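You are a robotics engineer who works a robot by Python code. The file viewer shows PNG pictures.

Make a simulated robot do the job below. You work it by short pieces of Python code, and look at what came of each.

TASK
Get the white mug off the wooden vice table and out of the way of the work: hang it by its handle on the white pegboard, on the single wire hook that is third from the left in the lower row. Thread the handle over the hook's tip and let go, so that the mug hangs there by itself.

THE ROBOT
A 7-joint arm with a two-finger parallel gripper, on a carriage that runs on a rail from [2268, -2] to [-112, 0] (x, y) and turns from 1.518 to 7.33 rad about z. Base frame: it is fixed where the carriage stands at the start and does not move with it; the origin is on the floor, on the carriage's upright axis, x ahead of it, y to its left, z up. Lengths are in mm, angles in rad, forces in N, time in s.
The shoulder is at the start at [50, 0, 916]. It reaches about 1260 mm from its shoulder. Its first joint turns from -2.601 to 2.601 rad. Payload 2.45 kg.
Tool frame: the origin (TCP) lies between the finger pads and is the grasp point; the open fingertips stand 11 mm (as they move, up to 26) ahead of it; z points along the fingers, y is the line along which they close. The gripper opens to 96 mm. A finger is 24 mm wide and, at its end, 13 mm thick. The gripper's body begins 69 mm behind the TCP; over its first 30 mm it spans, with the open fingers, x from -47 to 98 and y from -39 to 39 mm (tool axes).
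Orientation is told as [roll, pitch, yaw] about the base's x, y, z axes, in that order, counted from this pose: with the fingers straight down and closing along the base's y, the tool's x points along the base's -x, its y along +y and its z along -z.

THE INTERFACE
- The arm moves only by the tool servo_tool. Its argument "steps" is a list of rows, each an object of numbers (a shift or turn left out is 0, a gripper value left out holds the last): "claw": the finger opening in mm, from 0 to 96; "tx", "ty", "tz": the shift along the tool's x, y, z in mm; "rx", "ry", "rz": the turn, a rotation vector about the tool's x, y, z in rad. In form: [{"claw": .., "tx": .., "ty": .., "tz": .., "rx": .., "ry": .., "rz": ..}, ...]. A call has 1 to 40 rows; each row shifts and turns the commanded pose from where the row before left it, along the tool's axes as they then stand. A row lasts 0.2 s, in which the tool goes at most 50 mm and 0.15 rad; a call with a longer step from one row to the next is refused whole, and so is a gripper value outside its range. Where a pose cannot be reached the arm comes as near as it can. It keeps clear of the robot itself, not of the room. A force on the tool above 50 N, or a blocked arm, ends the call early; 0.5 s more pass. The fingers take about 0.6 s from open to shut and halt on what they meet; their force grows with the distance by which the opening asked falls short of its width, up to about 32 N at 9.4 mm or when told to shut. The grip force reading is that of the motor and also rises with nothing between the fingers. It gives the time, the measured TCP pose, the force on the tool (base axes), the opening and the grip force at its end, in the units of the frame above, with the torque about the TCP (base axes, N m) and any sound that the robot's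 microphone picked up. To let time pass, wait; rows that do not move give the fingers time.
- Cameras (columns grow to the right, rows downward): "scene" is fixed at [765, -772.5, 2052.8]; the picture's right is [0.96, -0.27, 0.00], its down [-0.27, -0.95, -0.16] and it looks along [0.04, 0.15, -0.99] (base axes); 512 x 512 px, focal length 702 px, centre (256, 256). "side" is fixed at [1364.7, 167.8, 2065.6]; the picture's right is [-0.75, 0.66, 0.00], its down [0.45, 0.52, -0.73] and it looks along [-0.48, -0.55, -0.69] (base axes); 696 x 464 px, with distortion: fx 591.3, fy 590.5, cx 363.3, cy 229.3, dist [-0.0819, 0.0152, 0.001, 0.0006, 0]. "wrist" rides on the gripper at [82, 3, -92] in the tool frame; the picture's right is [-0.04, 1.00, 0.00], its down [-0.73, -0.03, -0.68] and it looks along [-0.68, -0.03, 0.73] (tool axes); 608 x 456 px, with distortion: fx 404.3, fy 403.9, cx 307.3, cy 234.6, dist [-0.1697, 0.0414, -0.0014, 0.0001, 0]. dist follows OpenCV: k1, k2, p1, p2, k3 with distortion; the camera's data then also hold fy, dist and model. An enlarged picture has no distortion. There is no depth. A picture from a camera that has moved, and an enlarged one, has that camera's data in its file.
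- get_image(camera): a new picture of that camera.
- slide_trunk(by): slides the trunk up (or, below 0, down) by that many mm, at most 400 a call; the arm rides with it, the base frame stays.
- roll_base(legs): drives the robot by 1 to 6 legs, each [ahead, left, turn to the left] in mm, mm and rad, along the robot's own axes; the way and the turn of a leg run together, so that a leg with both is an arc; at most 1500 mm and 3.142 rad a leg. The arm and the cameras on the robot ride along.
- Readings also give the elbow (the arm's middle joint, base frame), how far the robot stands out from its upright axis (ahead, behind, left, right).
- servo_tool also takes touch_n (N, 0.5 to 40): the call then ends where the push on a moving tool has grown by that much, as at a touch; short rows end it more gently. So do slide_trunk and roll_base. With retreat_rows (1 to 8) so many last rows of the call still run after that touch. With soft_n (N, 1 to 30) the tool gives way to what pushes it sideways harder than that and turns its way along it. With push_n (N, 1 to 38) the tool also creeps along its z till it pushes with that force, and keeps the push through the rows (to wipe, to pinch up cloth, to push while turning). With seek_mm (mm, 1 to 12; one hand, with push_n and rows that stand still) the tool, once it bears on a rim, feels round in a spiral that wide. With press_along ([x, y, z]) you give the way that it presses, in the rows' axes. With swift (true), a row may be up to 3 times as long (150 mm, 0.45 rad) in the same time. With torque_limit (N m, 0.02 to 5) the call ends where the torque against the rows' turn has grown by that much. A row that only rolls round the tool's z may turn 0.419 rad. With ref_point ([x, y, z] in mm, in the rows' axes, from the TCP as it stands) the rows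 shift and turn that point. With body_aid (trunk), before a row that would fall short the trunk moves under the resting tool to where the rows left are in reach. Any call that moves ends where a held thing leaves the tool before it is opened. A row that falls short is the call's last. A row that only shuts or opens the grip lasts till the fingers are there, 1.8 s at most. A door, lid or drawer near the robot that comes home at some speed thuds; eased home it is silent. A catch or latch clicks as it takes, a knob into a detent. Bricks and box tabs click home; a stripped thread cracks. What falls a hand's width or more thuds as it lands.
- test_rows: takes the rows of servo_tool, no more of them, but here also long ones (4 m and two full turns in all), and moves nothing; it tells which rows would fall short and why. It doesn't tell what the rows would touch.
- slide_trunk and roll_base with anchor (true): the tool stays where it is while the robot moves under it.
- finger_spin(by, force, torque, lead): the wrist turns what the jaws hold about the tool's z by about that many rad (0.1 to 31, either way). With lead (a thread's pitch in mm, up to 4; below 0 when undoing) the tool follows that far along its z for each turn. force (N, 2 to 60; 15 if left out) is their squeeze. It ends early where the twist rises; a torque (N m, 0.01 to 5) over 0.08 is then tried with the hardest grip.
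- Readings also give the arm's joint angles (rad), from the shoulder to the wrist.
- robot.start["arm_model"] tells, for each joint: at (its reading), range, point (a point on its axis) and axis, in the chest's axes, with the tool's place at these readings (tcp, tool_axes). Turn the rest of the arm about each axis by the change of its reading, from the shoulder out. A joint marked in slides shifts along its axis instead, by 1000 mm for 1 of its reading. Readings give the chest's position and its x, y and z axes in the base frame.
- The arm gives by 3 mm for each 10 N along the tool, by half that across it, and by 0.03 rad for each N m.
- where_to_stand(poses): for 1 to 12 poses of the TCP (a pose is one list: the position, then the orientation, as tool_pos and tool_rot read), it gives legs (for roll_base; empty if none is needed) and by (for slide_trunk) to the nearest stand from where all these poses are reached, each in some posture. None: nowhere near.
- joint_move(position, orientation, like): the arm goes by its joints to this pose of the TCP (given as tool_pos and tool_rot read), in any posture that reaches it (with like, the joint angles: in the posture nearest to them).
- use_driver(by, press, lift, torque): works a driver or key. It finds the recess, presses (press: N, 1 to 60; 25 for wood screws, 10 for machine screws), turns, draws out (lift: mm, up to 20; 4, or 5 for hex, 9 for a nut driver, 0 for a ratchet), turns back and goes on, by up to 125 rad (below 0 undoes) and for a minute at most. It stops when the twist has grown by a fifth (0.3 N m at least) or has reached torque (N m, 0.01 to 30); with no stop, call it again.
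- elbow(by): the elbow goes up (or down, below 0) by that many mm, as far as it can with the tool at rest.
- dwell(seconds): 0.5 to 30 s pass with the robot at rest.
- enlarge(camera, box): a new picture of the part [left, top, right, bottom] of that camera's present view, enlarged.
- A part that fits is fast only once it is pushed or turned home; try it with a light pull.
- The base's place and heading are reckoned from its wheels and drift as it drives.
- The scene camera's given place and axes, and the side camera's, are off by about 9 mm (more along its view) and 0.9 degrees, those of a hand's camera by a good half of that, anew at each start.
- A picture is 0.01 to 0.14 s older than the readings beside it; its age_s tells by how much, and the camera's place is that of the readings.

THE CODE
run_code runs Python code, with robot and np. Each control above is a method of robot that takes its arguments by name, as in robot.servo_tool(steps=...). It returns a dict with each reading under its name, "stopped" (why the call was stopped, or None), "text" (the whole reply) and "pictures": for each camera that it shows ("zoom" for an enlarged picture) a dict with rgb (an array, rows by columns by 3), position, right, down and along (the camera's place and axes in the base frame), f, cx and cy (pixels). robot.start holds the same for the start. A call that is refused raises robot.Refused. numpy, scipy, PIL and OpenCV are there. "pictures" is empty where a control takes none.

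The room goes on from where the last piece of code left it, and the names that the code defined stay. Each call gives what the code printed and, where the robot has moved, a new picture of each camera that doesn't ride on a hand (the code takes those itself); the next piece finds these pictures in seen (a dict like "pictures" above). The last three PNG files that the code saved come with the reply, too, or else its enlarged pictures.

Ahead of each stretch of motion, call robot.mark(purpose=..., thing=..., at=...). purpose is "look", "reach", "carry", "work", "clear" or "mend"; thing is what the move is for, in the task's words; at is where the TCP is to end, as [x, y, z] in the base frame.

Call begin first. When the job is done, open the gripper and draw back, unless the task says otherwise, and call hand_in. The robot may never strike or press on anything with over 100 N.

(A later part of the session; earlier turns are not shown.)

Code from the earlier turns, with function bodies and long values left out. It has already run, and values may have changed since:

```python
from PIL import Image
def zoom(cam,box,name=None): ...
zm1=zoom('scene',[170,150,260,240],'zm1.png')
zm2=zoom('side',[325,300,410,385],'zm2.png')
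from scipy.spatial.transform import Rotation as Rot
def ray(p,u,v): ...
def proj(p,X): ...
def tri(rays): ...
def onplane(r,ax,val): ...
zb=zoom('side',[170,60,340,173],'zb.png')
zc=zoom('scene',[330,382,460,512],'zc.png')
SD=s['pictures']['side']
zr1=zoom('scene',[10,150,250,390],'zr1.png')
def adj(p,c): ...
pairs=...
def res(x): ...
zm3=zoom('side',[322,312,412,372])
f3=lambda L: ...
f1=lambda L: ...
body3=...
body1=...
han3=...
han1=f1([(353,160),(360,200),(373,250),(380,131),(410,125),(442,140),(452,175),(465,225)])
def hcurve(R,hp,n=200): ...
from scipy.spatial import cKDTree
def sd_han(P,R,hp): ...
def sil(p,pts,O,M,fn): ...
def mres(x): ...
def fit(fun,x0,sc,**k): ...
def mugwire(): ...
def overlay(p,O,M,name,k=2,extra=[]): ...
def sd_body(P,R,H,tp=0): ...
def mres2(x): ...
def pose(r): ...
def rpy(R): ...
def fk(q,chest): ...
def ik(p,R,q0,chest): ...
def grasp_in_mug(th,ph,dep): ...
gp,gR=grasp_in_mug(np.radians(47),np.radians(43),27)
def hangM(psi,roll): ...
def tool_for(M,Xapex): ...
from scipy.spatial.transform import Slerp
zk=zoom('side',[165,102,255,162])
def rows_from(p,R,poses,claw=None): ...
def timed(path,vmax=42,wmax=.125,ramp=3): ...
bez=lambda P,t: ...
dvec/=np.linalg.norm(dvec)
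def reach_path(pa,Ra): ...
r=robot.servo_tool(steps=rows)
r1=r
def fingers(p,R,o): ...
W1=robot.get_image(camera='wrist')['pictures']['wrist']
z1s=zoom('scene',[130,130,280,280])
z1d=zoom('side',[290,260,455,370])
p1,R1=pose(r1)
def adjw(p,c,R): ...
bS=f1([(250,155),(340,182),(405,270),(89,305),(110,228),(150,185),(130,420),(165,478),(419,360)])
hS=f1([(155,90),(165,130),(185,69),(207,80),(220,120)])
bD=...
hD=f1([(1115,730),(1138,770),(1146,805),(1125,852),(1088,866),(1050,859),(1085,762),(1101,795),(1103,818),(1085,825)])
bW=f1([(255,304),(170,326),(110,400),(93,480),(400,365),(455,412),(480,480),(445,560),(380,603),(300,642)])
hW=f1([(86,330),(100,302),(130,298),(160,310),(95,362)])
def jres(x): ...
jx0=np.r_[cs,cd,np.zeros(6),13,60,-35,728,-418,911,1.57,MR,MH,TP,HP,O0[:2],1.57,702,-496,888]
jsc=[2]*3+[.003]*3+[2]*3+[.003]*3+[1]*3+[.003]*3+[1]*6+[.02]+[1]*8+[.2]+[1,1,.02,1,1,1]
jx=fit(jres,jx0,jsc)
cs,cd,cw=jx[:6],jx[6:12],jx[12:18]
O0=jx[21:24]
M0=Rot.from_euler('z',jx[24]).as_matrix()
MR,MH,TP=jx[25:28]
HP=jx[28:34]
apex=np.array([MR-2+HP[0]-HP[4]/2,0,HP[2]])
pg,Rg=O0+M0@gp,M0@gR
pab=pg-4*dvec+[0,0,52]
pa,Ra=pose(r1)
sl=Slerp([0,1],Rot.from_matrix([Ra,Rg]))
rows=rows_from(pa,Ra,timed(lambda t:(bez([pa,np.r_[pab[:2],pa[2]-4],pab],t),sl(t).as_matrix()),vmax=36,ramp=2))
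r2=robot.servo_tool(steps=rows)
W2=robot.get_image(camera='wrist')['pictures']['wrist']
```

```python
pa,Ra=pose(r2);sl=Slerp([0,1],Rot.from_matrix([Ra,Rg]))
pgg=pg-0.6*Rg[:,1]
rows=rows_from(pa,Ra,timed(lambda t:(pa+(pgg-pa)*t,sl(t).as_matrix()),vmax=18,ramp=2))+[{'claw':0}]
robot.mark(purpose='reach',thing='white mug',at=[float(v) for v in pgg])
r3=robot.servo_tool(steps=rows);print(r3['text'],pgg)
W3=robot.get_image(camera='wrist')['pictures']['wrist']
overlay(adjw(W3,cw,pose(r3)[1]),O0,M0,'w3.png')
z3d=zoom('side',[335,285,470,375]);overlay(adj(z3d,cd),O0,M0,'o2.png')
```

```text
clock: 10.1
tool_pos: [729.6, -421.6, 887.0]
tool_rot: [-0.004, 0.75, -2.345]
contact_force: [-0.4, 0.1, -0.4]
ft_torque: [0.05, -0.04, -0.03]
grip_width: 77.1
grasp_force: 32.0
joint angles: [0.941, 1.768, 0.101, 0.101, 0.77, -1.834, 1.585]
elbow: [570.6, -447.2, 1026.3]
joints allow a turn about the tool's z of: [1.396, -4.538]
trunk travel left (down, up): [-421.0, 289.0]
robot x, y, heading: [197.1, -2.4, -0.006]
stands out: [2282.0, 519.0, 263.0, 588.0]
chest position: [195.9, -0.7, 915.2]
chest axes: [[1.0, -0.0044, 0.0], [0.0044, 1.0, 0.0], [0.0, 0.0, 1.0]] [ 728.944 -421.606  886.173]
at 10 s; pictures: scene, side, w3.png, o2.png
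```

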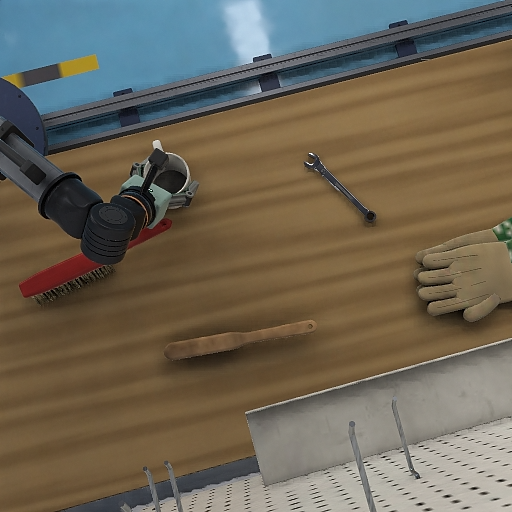

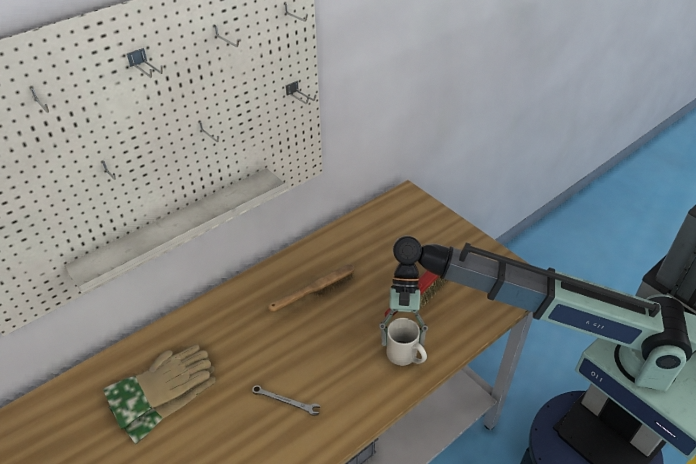

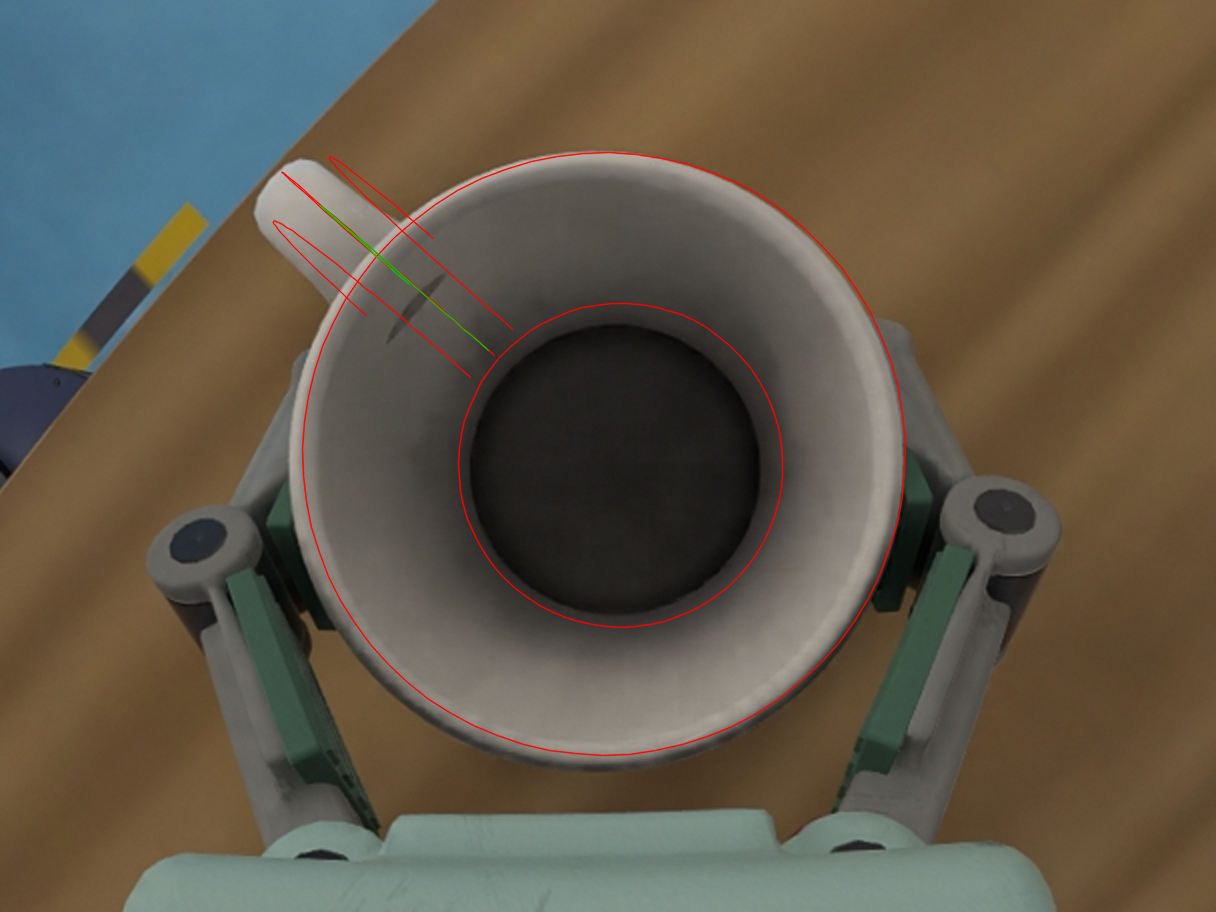

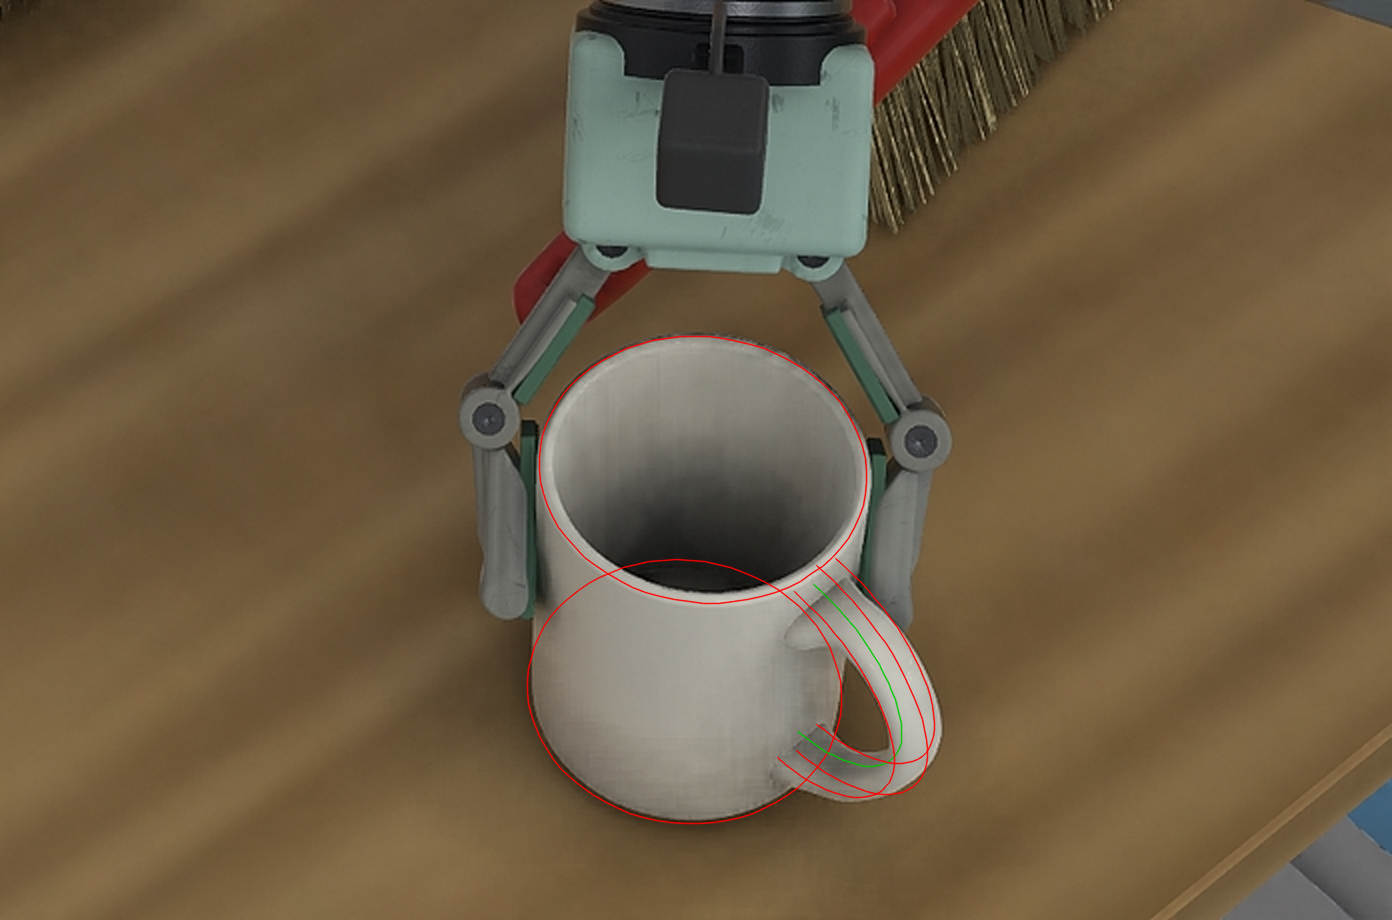

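```python
p3,R3=pose(r3)
mo,mM=R3.T@(O0-p3),R3.T@M0   # mug in the tool frame
tip=tri([ray(adj(zc,cs),255,65),ray(adj(zb,cd),203,311)])[0];print('tip',tip)
def tool_for(M,X):
    R=M@mM.T;return X-M@apex-R@mo,R
ph,Rh=tool_for(hangM(76,15),tip+[0,50,6])
robot.mark(purpose='carry',thing='white mug',at=[float(v) for v in ph])
r4=robot.slide_trunk(by=230);print(r4['text'])
pa,Ra=pose(r4);sl=Slerp([0,1],Rot.from_matrix([Ra,Rh]))
ps=timed(lambda t:(bez([pa,pa+[25,-50,70],ph+[0,130,0],ph],t),sl(t).as_matrix()),vmax=40,wmax=.11)
q=np.array(r4['joint angles']);Q=[]
for p,R in ps: q=ik(p,R,q,np.array(r4['chest position']));Q.append(q)
Q=np.array(Q);print(Q.min(0),Q.max(0))
rows=rows_from(pa,Ra,ps);t=robot.test_rows(steps=rows);print(len(rows),t['text'])
if r4['stopped'] is None and r4['grip_width']>70 and 'every row' in t['text']:
    r5=robot.servo_tool(steps=rows);print(r5['text'],ph,rpy(Rh))
    p5,R5=pose(r5)
    W5=robot.get_image(camera='wrist')['pictures']['wrist']
    overlay(adjw(W5,cw,R5),p5+R5@mo,R5@mM,'w5.png')
```

```text
tip [ 911.399 -837.263 1335.978]
clock: 13.4
tool_pos: [730.3, -419.5, 1115.8]
tool_rot: [-0.005, 0.75, -2.347]
contact_force: [-0.7, 1.0, -2.6]
ft_torque: [0.02, -0.02, -0.01]
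grip_width: 77.1
grasp_force: 31.8
joint angles: [0.939, 1.766, 0.101, 0.101, 0.768, -1.833, 1.583]
elbow: [571.0, -448.5, 1254.9]
trunk travel left (down, up): [-651.0, 59.0]
robot x, y, heading: [197.1, -2.4, -0.006]
stands out: [2282.0, 519.0, 263.0, 587.0]
chest position: [197.1, -0.6, 1146.8]
chest axes: [[1.0, -0.0045, -0.0002], [0.0045, 1.0, 0.0001], [0.0002, -0.0001, 1.0]]
[ 0.951  1.702  0.101  0.101  0.793 -1.821  1.605] [ 1.039  1.765  0.171  0.171  1.624 -0.368  2.621]
22 every row is in reach
clock: 18.9
tool_pos: [880.6, -773.0, 1281.4]
tool_rot: [-1.727, 0.516, 0.903]
contact_force: [0.1, 0.1, -3.0]
ft_torque: [0.01, 0.05, -0.01]
grip_width: 77.1
grasp_force: 31.6
joint angles: [0.958, 1.703, 0.171, 0.171, 1.607, -0.37, 2.635]
elbow: [644.7, -575.5, 1240.7]
joints allow a turn about the tool's z of: [0.349, -5.585]
trunk travel left (down, up): [-651.0, 59.0]
robot x, y, heading: [197.1, -2.4, -0.006]
stands out: [2282.0, 519.0, 263.0, 812.0]
chest position: [197.1, -0.7, 1146.8]
chest axes: [[1.0, -0.0044, -0.0002], [0.0044, 1.0, 0.0002], [0.0002, -0.0002, 1.0]] [ 881.405 -771.521 1282.277] [-1.733  0.513  0.902]
at 19 s; pictures: scene, side, w5.png
```

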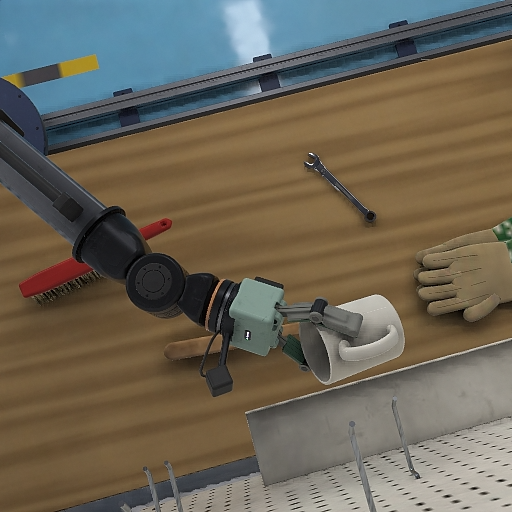

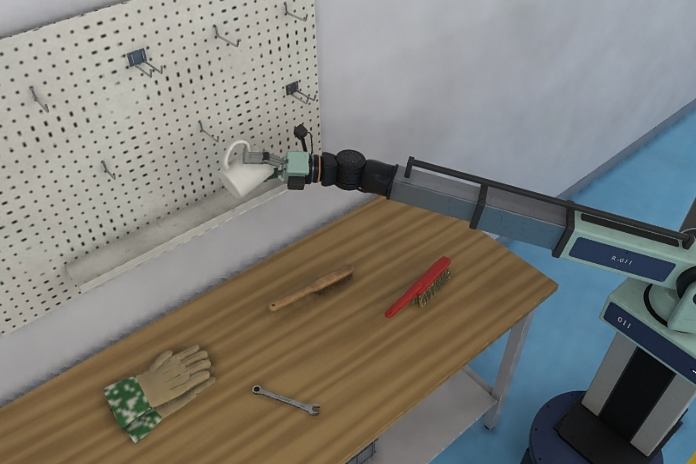

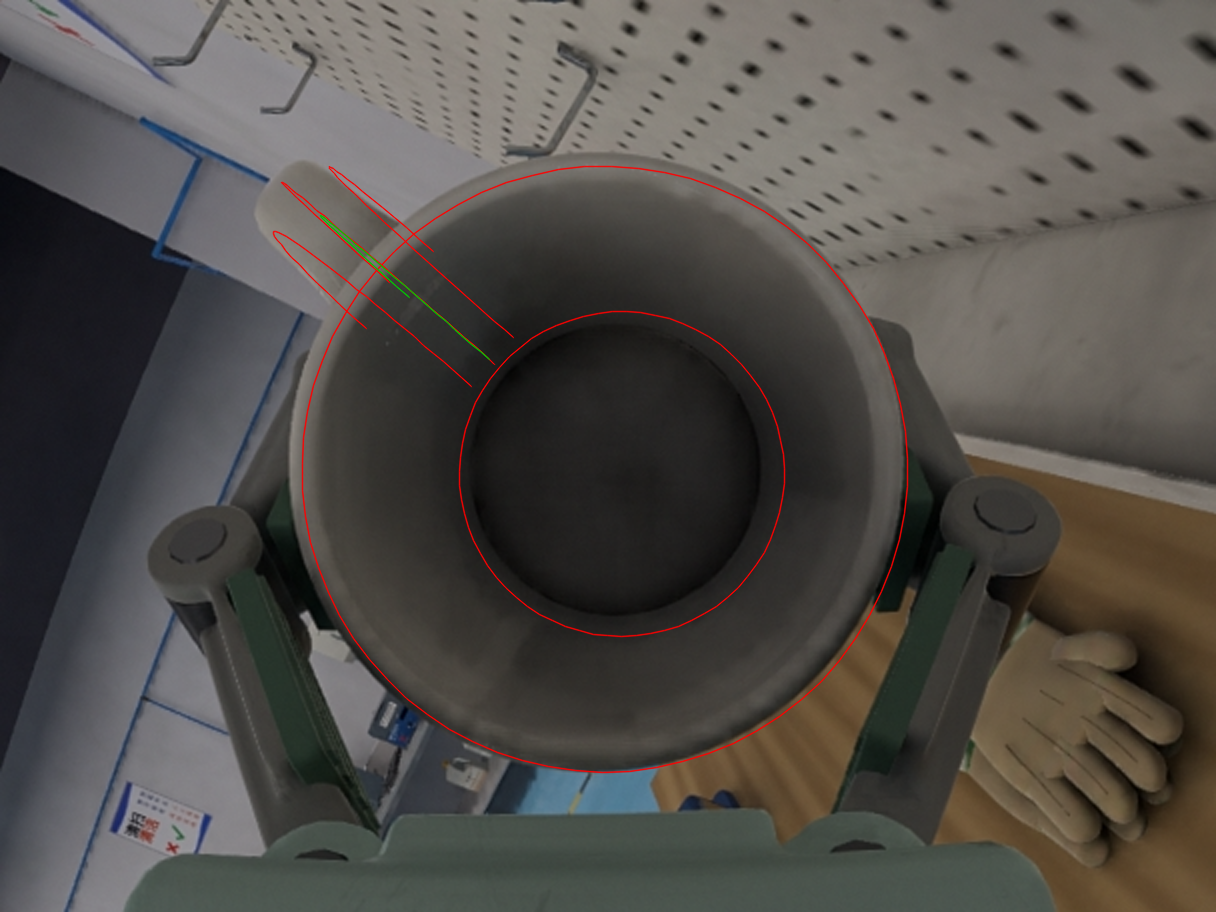

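```python
Wc=adjw(W5,cw,R5)
for uv in f1([(563,47),(297,47),(225,2),(330,85),(480,160)]): print(uv,onplane(ray(Wc,*uv),1,-920))
for x in(1140,1350,1400,1450): print(x,proj(Wc,[[x,-918,1335],[x,-845,1318]])*2)
z5s=zoom('scene',[285,290,435,440]);z5d=zoom('side',[175,113,310,203])
hk=np.array([tip,tip+[0,-6.5,-17.2],tip+[0,-78,-23.5],tip+[0,-80,-3]])
overlay(adj(z5s,cs),p5+R5@mo,R5@mM,'o1.png',extra=[hk]);overlay(adj(z5d,cd),p5+R5@mo,R5@mM,'o2.png',extra=[hk])
z5e=zoom('side',[190,116,280,176]);Image.fromarray(z5e['rgb']).resize((1392,920),Image.LANCZOS).save('o3.png')
```

```text
(281.25, 23.25) [1133.734 -920.    1337.43 ]
(148.25, 23.25) [1387.466 -920.    1535.588]
(112.25, 0.75) [1357.788 -920.    1586.499]
(164.75, 42.25) [1462.31  -920.    1523.313]
(239.75, 79.75) [1459.131 -920.    1382.627]
1140 [[563.95   57.511]
 [525.531 212.514]]
1350 [[536.608 158.788]
 [512.104 260.248]]
1400 [[532.753 173.35 ]
 [510.214 267.025]]
1450 [[529.461 185.839]
 [508.601 272.824]]
at 19 s; pictures: o1.png, o2.png, o3.png
```

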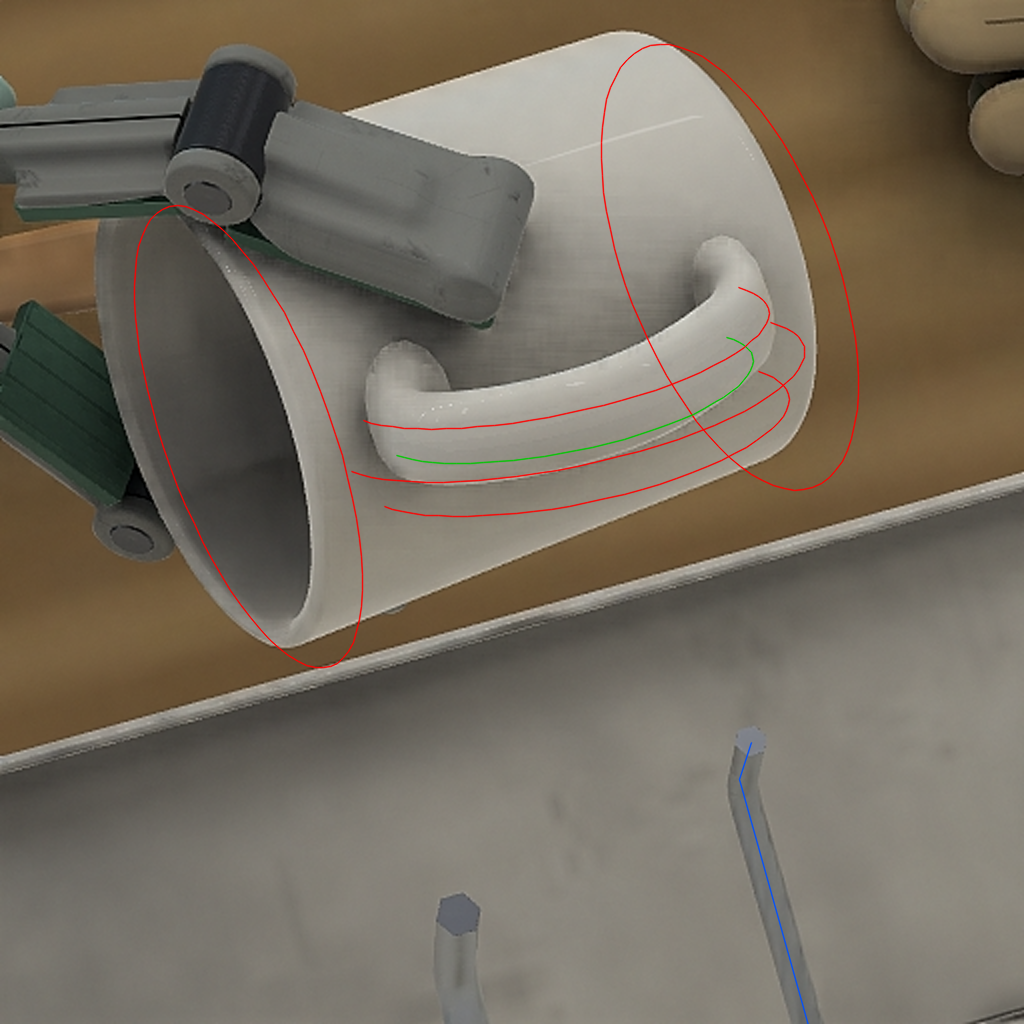

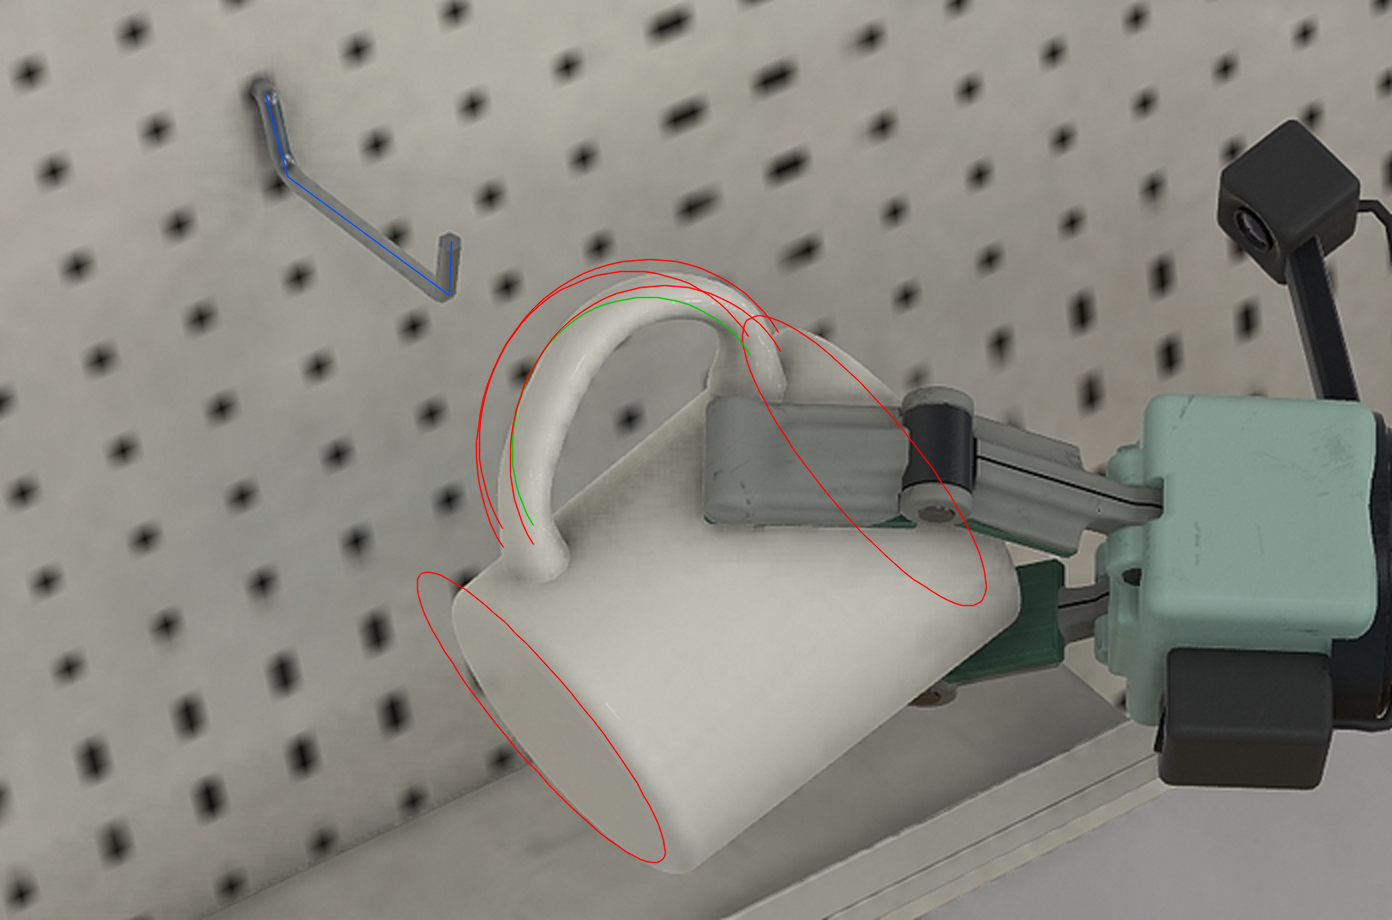

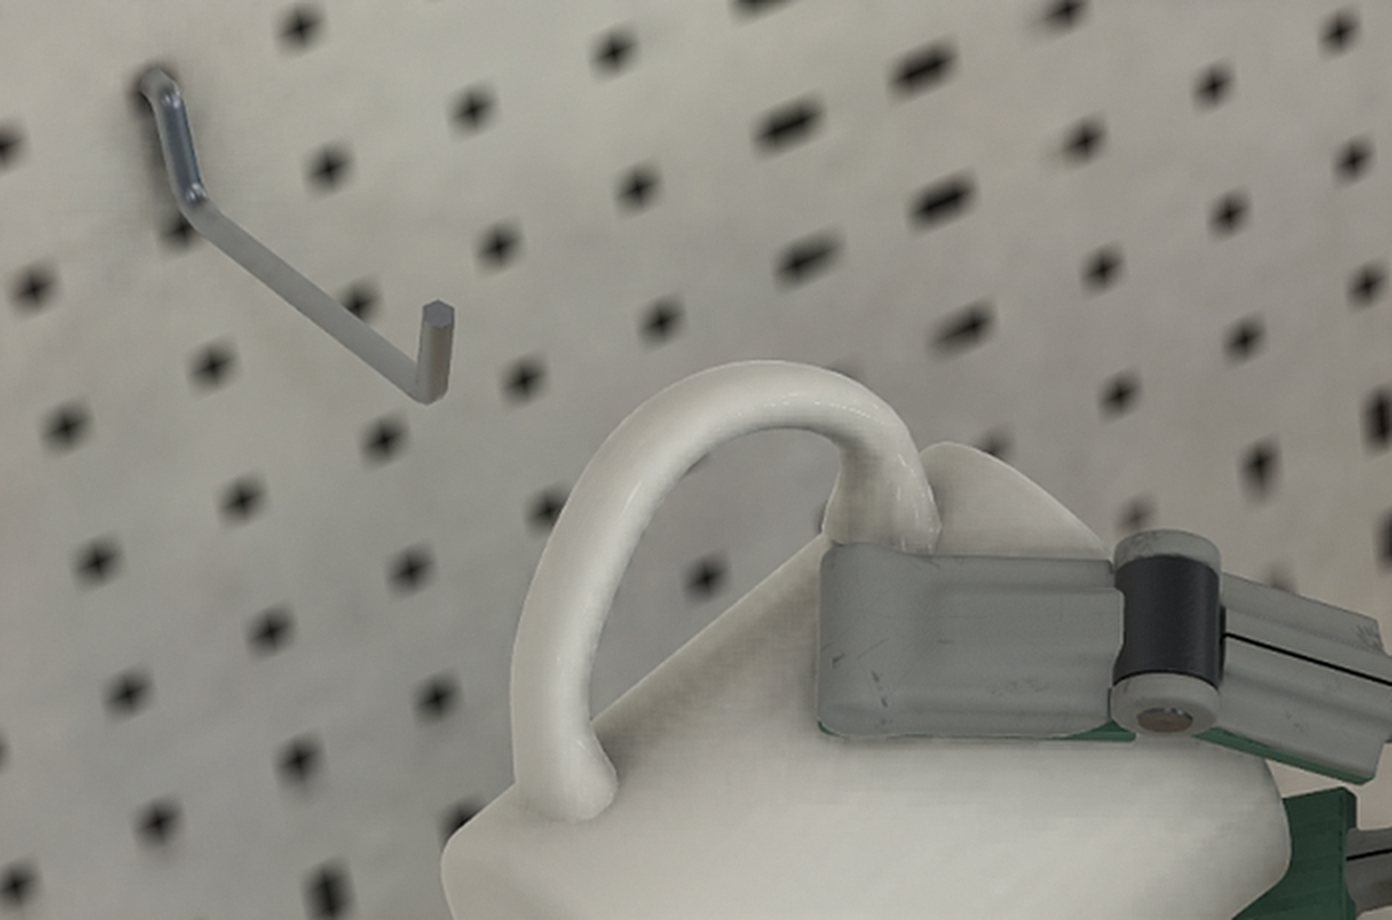

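```python
zw=zoom('wrist',[215,15,319,93],'zw.png')
b5S=f1([(360,113),(480,74),(625,30),(700,72),(775,190),(816,350),(800,430),(760,463),(600,524),(450,584),(285,647),(200,580),(135,450),(95,270)])
h5S=f1([(470,391),(540,378),(600,358),(660,330),(700,303),(430,485),(500,481),(580,463),(660,436),(720,401),(760,365),(774,325),(375,440)])
b5D=f1([(452,618),(480,574),(590,486),(680,415),(790,329),(850,355),(1021,598),(980,653),(860,742),(720,848),(675,873),(600,828),(520,750),(470,672)])
h5E=f1([(513,740),(511,680),(522,610),(548,540),(585,470),(630,418),(690,376),(760,360),(830,368),(880,399),(912,438),(589,705),(596,655),(614,595),(642,533),(680,479),(725,443),(780,428),(820,436)])
def hcurve(R,hp,n=200):
    A,B,ac,w,t,e=hp[:6];tt=np.linspace(-np.pi/2,np.pi/2,n)
    rad=(np.abs(np.cos(tt)/A)**e+np.abs(np.sin(tt)/B)**e)**(-1/e)
    if len(hp)>6: rad=rad+hp[6]*np.sin(2*tt)
    return np.c_[R-2+rad*np.cos(tt),ac+rad*np.sin(tt)]
O5p,M5p=p5+R5@mo,R5@mM
def r5res(x):
    O=x[:3];M=Rot.from_rotvec(x[3:6]).as_matrix()@M5p;R,H,tp=x[6:9];hp=x[9:16];r=[]
    Ob=x[17:20];Mb=Rot.from_euler('z',x[20]).as_matrix()
    dO=x[16]*SD['right']
    for p,b,h,OO,MM in((adj(z5s,cs),b5S,h5S,O,M),(adj(z5d,cd),b5D,[],O+dO,M),(adj(z5e,cd),[],h5E,O+dO,M),(adj(z1s,cs),bS,hS,Ob,Mb),(adj(z1d,cd),bD,hD,Ob,Mb)):
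        if b:r+=sil(p,b,OO,MM,lambda P:sd_body(P,R,H,tp))
        if h:r+=sil(p,h,OO,MM,lambda P:sd_han(P,R,hp))
    return np.array(r)
x5=fit(r5res,np.r_[O5p+[-5,6,0],0,0,0,MR,MH,TP,HP[:6],0,0,O0,jx[24]],[1]*3+[.01]*3+[1]*8+[.2,1,1,1,1,1,.02])
print(x5);print(r5res(x5).round(1))
O5,M5=x5[:3],Rot.from_rotvec(x5[3:6]).as_matrix()@M5p;MR,MH,TP=x5[6:9];HP=x5[9:16]
apex=np.array([MR-2+HP[0]-HP[4]/2,0,HP[2]])
print('offset',O5-O5p,'apex',apex,O5+M5@apex)
print('tip',tri([ray(adj(z5s,cs),*f1([(750,741)])[0]),ray(adj(z5e,cd),*f1([(438,313)])[0])]))
overlay(adj(z5s,cs),O5,M5,'o1.png',extra=[hk]);overlay(adj(z5e,cd),O5+x5[16]*SD['right'],M5,'o2.png',extra=[hk])
```

```text
[ 850.85  -768.033 1286.198   -0.009    0.004   -0.002   38.477   95.005
    2.11    34.023   35.606  -40.35    13.924    8.183    1.957    0.429
    0.774  729.378 -421.875  913.251    1.616]
[-1.6 -1.1 -0.7 -1.9 -2.1 -0.8  0.4  0.8  0.6  0.8  1.1  0.3 -0.1  0.
 -0.5 -0.7 -0.2  0.4 -1.   0.1  0.8  0.7  0.6 -0.1 -0.2  0.3 -4.2  0.7
 -0.1 -0.4 -0.9 -1.1 -1.2 -0.7  1.4  0.7  0.2  0.9  0.9  2.1  1.4  2.7
  1.5  0.4 -0.4 -0.2 -0.   0.2 -0.7 -2.3 -4.1 -0.9 -0.9  0.4  1.2  1.3
  0.8  0.6  1.5  3.2 -0.1 -0.1  0.5 -0.3  0.5  0.6 -0.2  0.2 -0.2 -0.1
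 -0.4  0.4 -0.1 -0.4  0.4  0.5 -0.3  0.4  0.1  0.2  0.2  0.6  0.  -0.9
 -0.6 -1.1  0.1  0.7  0.4 -0.1  0.1  0.2 -0.3  0.3  0.6]
offset [-4.288  6.211 -1.153] apex [ 66.409   0.    -40.35 ] [ 906.556 -781.979 1338.55 ]
tip (array([ 911.465, -837.274, 1335.932]), [0.2, 0.2])
at 19 s; pictures: zw.png, o1.png, o2.png
```

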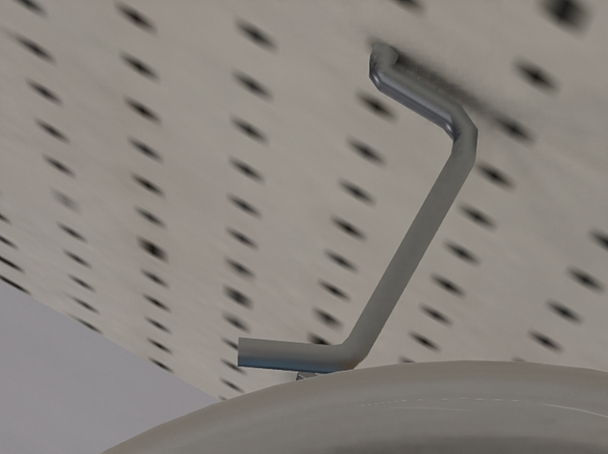

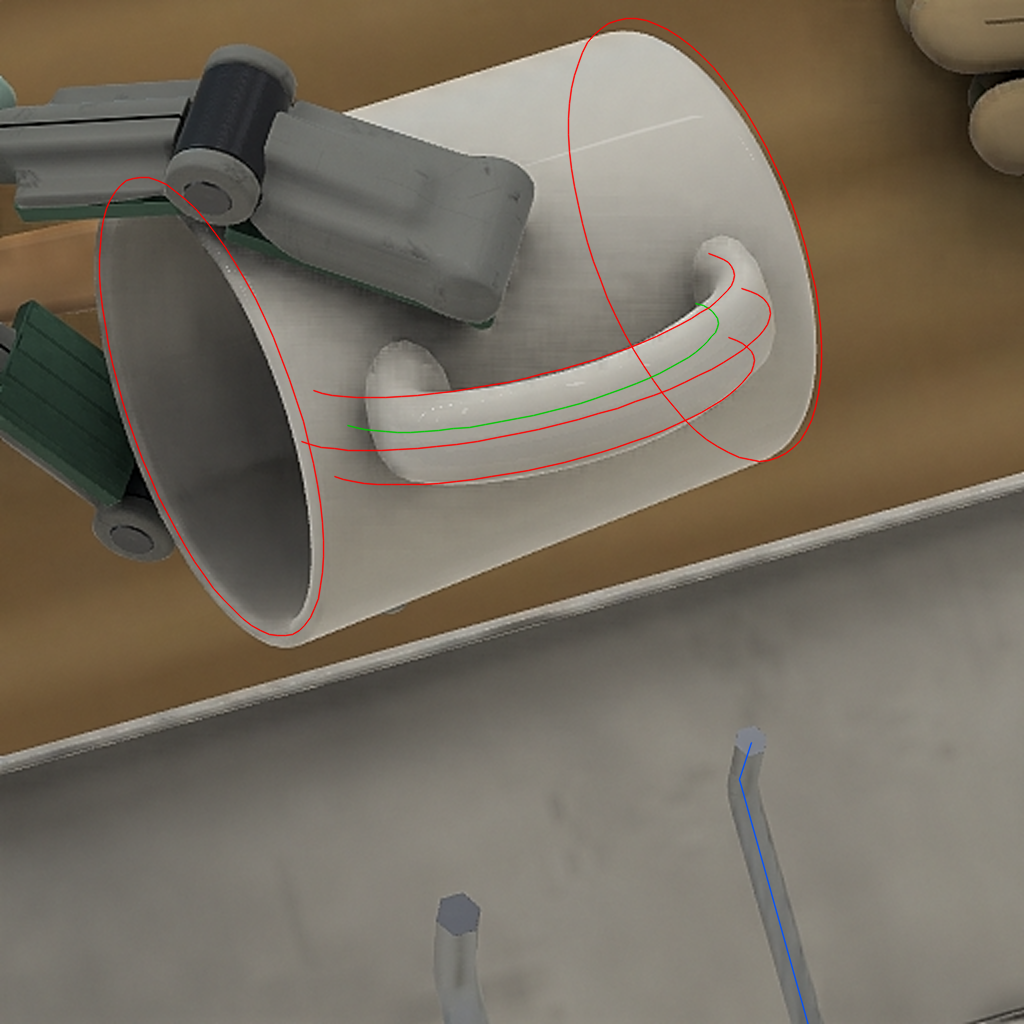

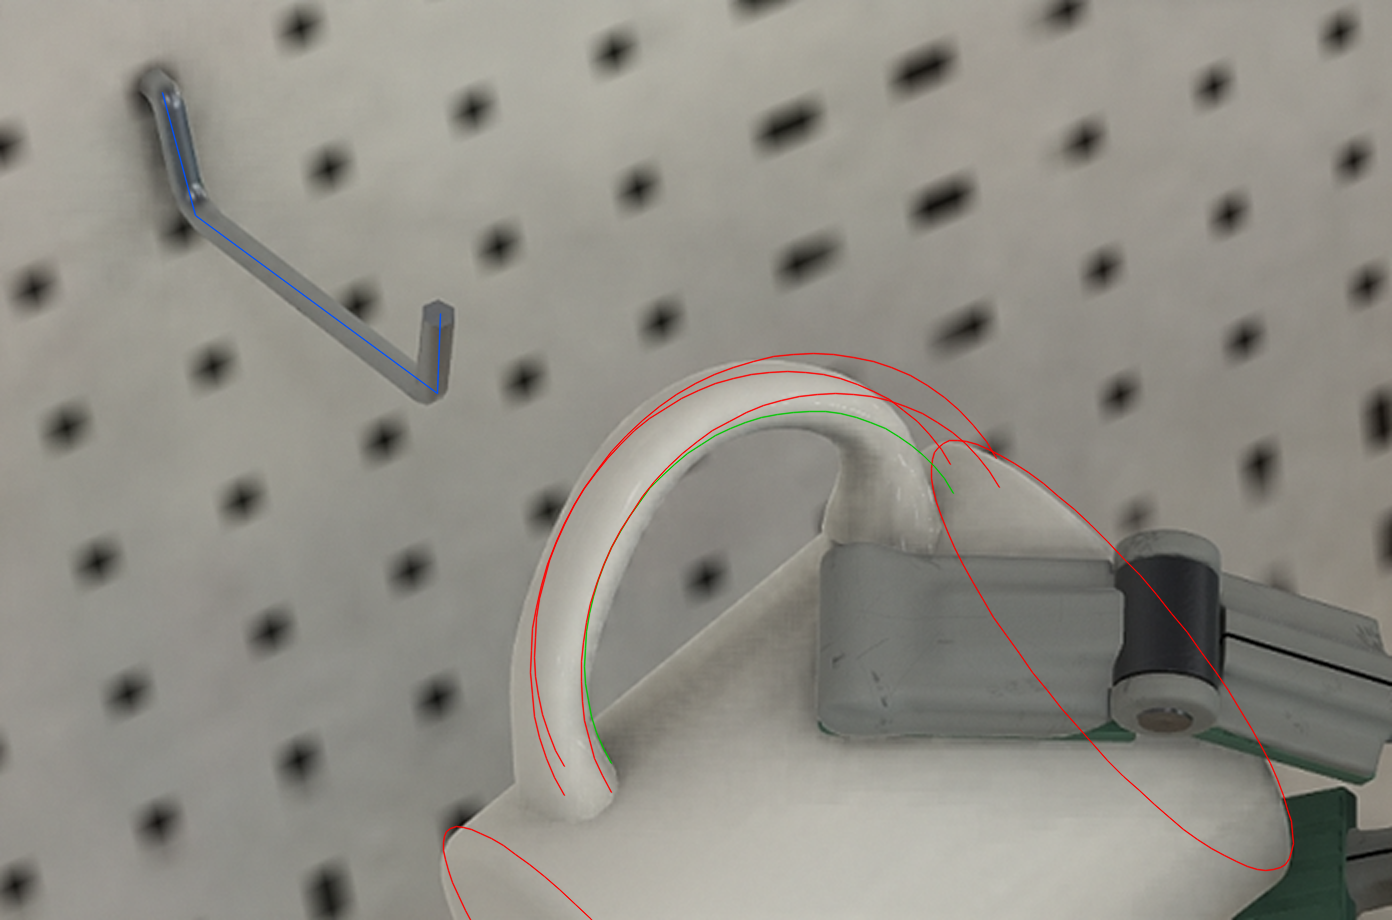

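```python
print('4th hook',onplane(ray(adjw(zw,cw,R5),306,374),1,-920))
def sd_han(P,R,hp):
    C=hcurve(R,hp,1500);d,_=cKDTree(C).query(P[:,[0,2]]);w,t=hp[3]/2,hp[4]/2
    return (np.hypot(d/t,P[:,1]/w)-1)*5
def fit(fun,x0,sc,it=12):
    sc=np.array(sc,float);x=x0.copy();lam=.05;r=fun(x)
    for _ in range(it):
        J=np.array([(fun(x+e*.15*sc)-fun(x-e*.15*sc))/.3 for e in np.eye(len(x))]).T
        for k in range(8):
            dx=-np.linalg.solve(J.T@J+lam*np.eye(len(x)),J.T@r)*sc;rn=fun(x+dx)
            if rn@rn<r@r: x,r=x+dx,rn;lam/=3;break
            lam*=5
        else:break
    return x
xi=x5.copy();xi[9:16]=[34,30,-46,14,9,2.2,0];xi[8]=3
x5=fit(r5res,xi,[1]*3+[.01]*3+[1]*8+[.2,1,1,1,1,1,.02])
print(x5);print(r5res(x5).round(1))
O5,M5=x5[:3],Rot.from_rotvec(x5[3:6]).as_matrix()@M5p;MR,MH,TP=x5[6:9];HP=x5[9:16]
apex=np.array([MR-2+HP[0]-HP[4]/2,0,HP[2]])
print('offset',O5-O5p,'apex',apex,O5+M5@apex)
overlay(adj(z5s,cs),O5,M5,'o1.png',extra=[hk]);overlay(adj(z5e,cd),O5+x5[16]*SD['right'],M5,'o2.png',extra=[hk])
```

```text
4th hook [1361.407 -920.    1339.109]
[ 850.454 -769.229 1282.927   -0.014   -0.019    0.004   38.573   94.606
    2.187   32.314   31.593  -49.025   14.033    9.366    2.379    5.81
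    0.004  729.409 -422.041  913.291    1.62 ]
[-0.6 -0.2  0.3 -0.5 -0.7 -0.1  0.2  0.1 -0.3 -0.2 -0.2 -0.1 -0.1  0.1
 -0.   0.   0.2  0.2  0.3  0.5  0.1 -0.1  0.2  0.   0.  -0.2 -1.2  0.1
 -0.1 -0.1 -0.3  0.3 -0.1  0.1  0.5  0.2  0.2  0.1 -0.6  0.7  0.4  0.
  0.3  0.3  0.1  0.4  0.1 -0.1 -0.4  0.3  0.4  0.4 -0.2 -0.   0.1 -0.2
 -0.3 -0.   0.1 -0.6 -0.1 -0.1  0.3 -0.3  0.5  0.6 -0.3  0.1 -0.3 -0.5
 -0.3 -0.8  0.  -0.1  0.2  0.4 -0.3  0.5 -0.2  0.   0.   0.8  0.3 -0.6
 -0.8  0.1 -0.3 -0.3  0.5 -0.  -0.5 -0.8 -0.1  0.7  0.4]
offset [-4.684  5.015 -4.425] apex [ 64.204   0.    -49.025] [ 912.964 -781.473 1332.607]
at 19 s; pictures: o1.png, o2.png
```

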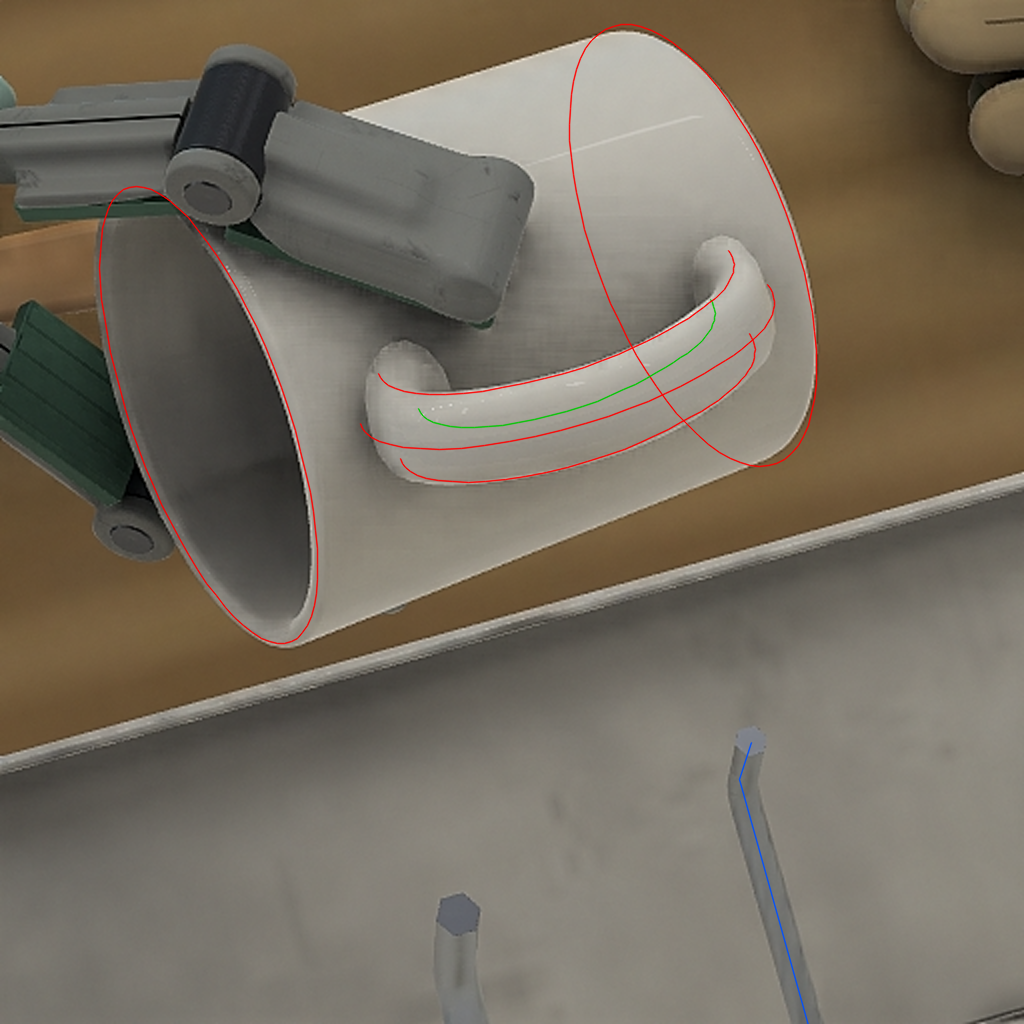

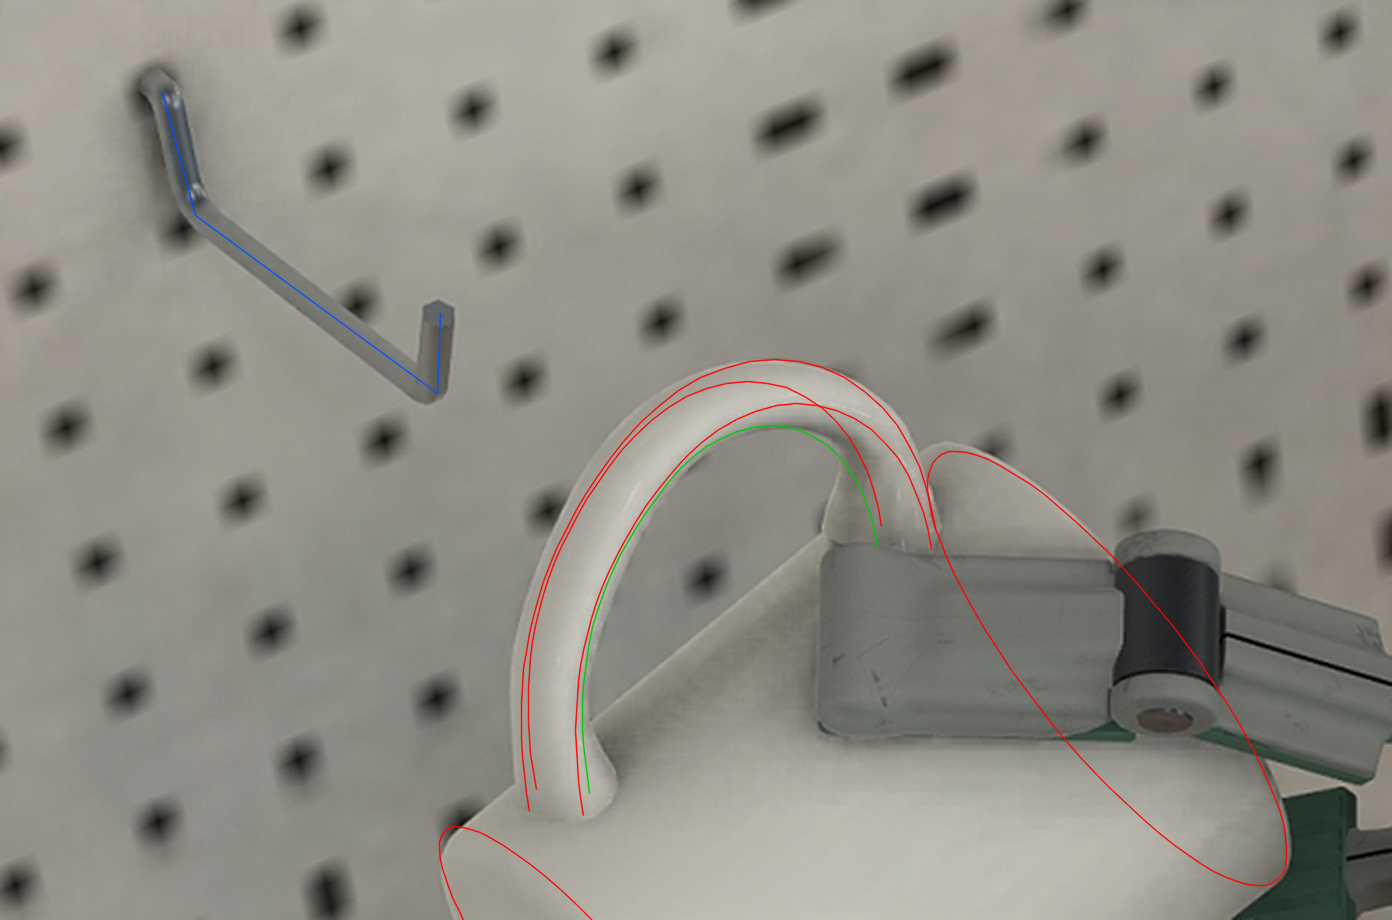

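```python
Dk=adj(z5e,cd)
bend=onplane(ray(adj(zk,cd),228+716/4,110+772/4),0,tip[0]);root=onplane(ray(adj(zk,cd),228+244/4,110+398/4),0,tip[0])
print(tip,bend,root,tri([ray(adj(zk,cd),228+716/4,110+772/4),ray(adj(zc,cs),251,94)]),tri([ray(adj(zk,cd),228+244/4,110+398/4),ray(adj(zc,cs),323,350)]))
bend=tip+[0,-7.8,-17.8];root=tip+[0,-77.7,-23]
HK=np.vstack([np.linspace(tip,bend,12),np.linspace(bend,root,36)])
Cc=hcurve(MR,HP,1500);tree=cKDTree(Cc)
def sd_h2(P):
    d,_=tree.query(P[:,[0,2]]);return np.hypot(d,np.maximum(np.abs(P[:,1])-2.4,0))-4.7
def sd_box(P,lo,hi):
    q=np.abs(P-(np.array(lo)+hi)/2)-(np.array(hi)-lo)/2;return np.linalg.norm(np.maximum(q,0),axis=1)+np.minimum(q.max(1),0)
def clr(O,M):
    P=(HK-O)@M;T=P@mM.T+mo
    return np.array([sd_body(P,MR,MH,TP).min(),sd_h2(P).min(),sd_box(T,[-12,-52,-30],[12,-38.5,19]).min()])-2.4
T=np.gradient(Cc,axis=0);N=np.c_[T[:,1],-T[:,0]];N/=np.linalg.norm(N,axis=1)[:,None];Ci=Cc-N*(4.7+2.4)
for com in([3,-50],[4,-53],[2.5,-56]):
    d=Ci-com;i=np.argmax(np.linalg.norm(d,axis=1));print('rest',Ci[i],np.degrees(np.arctan2(d[i,0],d[i,1])))
for extra in(0,6):
    M=Rot.from_euler('x',np.radians(extra)).as_matrix()@M5;ref=np.array([52,0,-40.]);print('roll +',extra,'ref now',O5+M5@ref-tip)
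    for dy in range(24,-22,-3):
        best=max(((clr(tip+[dx,dy,dz]-M@ref,M).min(),dx,dz) for dx in(-6,-3,0,3,6) for dz in np.arange(-30,6,1.)))
        zs=[dz for dz in np.arange(-36,14,.5) if clr(tip+[0,dy,dz]-M@ref,M).min()>0 and (dz>-20 or dy<-5)]
        print(dy,np.round(best,1),'free z at dx=0',min(zs),max(zs))
```

```text
[ 911.399 -837.263 1335.978] [ 911.399 -845.527 1318.049] [ 911.399 -914.86  1314.791] (array([ 911.408, -845.784, 1317.93 ]), [0.1, 0.1]) (array([ 911.305, -914.396, 1314.939]), [0.3, 0.3])
rest [ 63.44  -32.514] 73.86451030705695
rest [ 63.125 -31.548] 70.05816737614424
rest [ 62.882 -30.921] 67.44520575552727
roll + 0 ref now [-10.031  58.135 -12.879]
24 [15.8 -3.  -2. ] free z at dx=0 -19.5 13.5
21 [13.7 -3.  -2. ] free z at dx=0 -19.5 13.5
18 [11.5 -3.  -2. ] free z at dx=0 -19.5 13.5
15 [ 9.4  3.  -4. ] free z at dx=0 -19.5 13.0
12 [ 7.9  0.  -4. ] free z at dx=0 -13.0 8.0
9 [ 6.2  0.  -5. ] free z at dx=0 -11.5 4.5
6 [ 5.2  3.  -6. ] free z at dx=0 -11.0 1.5
3 [ 4.8  0.  -7. ] free z at dx=0 -12.0 -1.0
0 [ 4.5  0.  -8. ] free z at dx=0 -12.5 -3.0
-3 [  4.3   3.  -10. ] free z at dx=0 -15.0 -4.5
-6 [  4.8   0.  -11. ] free z at dx=0 -21.0 -5.5
-9 [  6.   0. -13.] free z at dx=0 -28.0 -6.5
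-12 [  7.6   3.  -16. ] free z at dx=0 -29.5 -7.5
-15 [  9.1  -3.  -17. ] free z at dx=0 -30.0 -8.0
-18 [  9.3  -6.  -17. ] free z at dx=0 -30.0 -8.5
-21 [  9.5  -6.  -17. ] free z at dx=0 -30.5 -8.5
roll + 6 ref now [-10.031  58.135 -12.879]
24 [16.9 -6.   4. ] free z at dx=0 -19.5 13.5
21 [14.8 -6.   3. ] free z at dx=0 -19.5 13.5
18 [12.5 -3.   1. ] free z at dx=0 -19.5 13.5
15 [10.4 -6.   2. ] free z at dx=0 -13.5 13.5
12 [ 8.7 -6.   1. ] free z at dx=0 -11.0 13.5
9 [ 7.2  0.  -3. ] free z at dx=0 -10.0 9.5
6 [ 6.3  0.  -4. ] free z at dx=0 -11.0 5.5
3 [ 5.6  0.  -6. ] free z at dx=0 -12.0 2.0
0 [ 5.  3. -8.] free z at dx=0 -13.5 -1.0
-3 [  5.1   3.  -10. ] free z at dx=0 -18.5 -3.0
-6 [  5.6   3.  -12. ] free z at dx=0 -25.5 -5.0
-9 [  7.2   3.  -15. ] free z at dx=0 -28.5 -6.5
-12 [  8.7   0.  -17. ] free z at dx=0 -29.0 -7.5
-15 [  9.5  -3.  -18. ] free z at dx=0 -29.0 -8.5
-18 [  8.9  -6.  -17. ] free z at dx=0 -29.5 -9.5
-21 [  8.7  -6.  -17. ] free z at dx=0 -29.5 -9.5
at 19 s; pictures: none, as the robot has not moved
```

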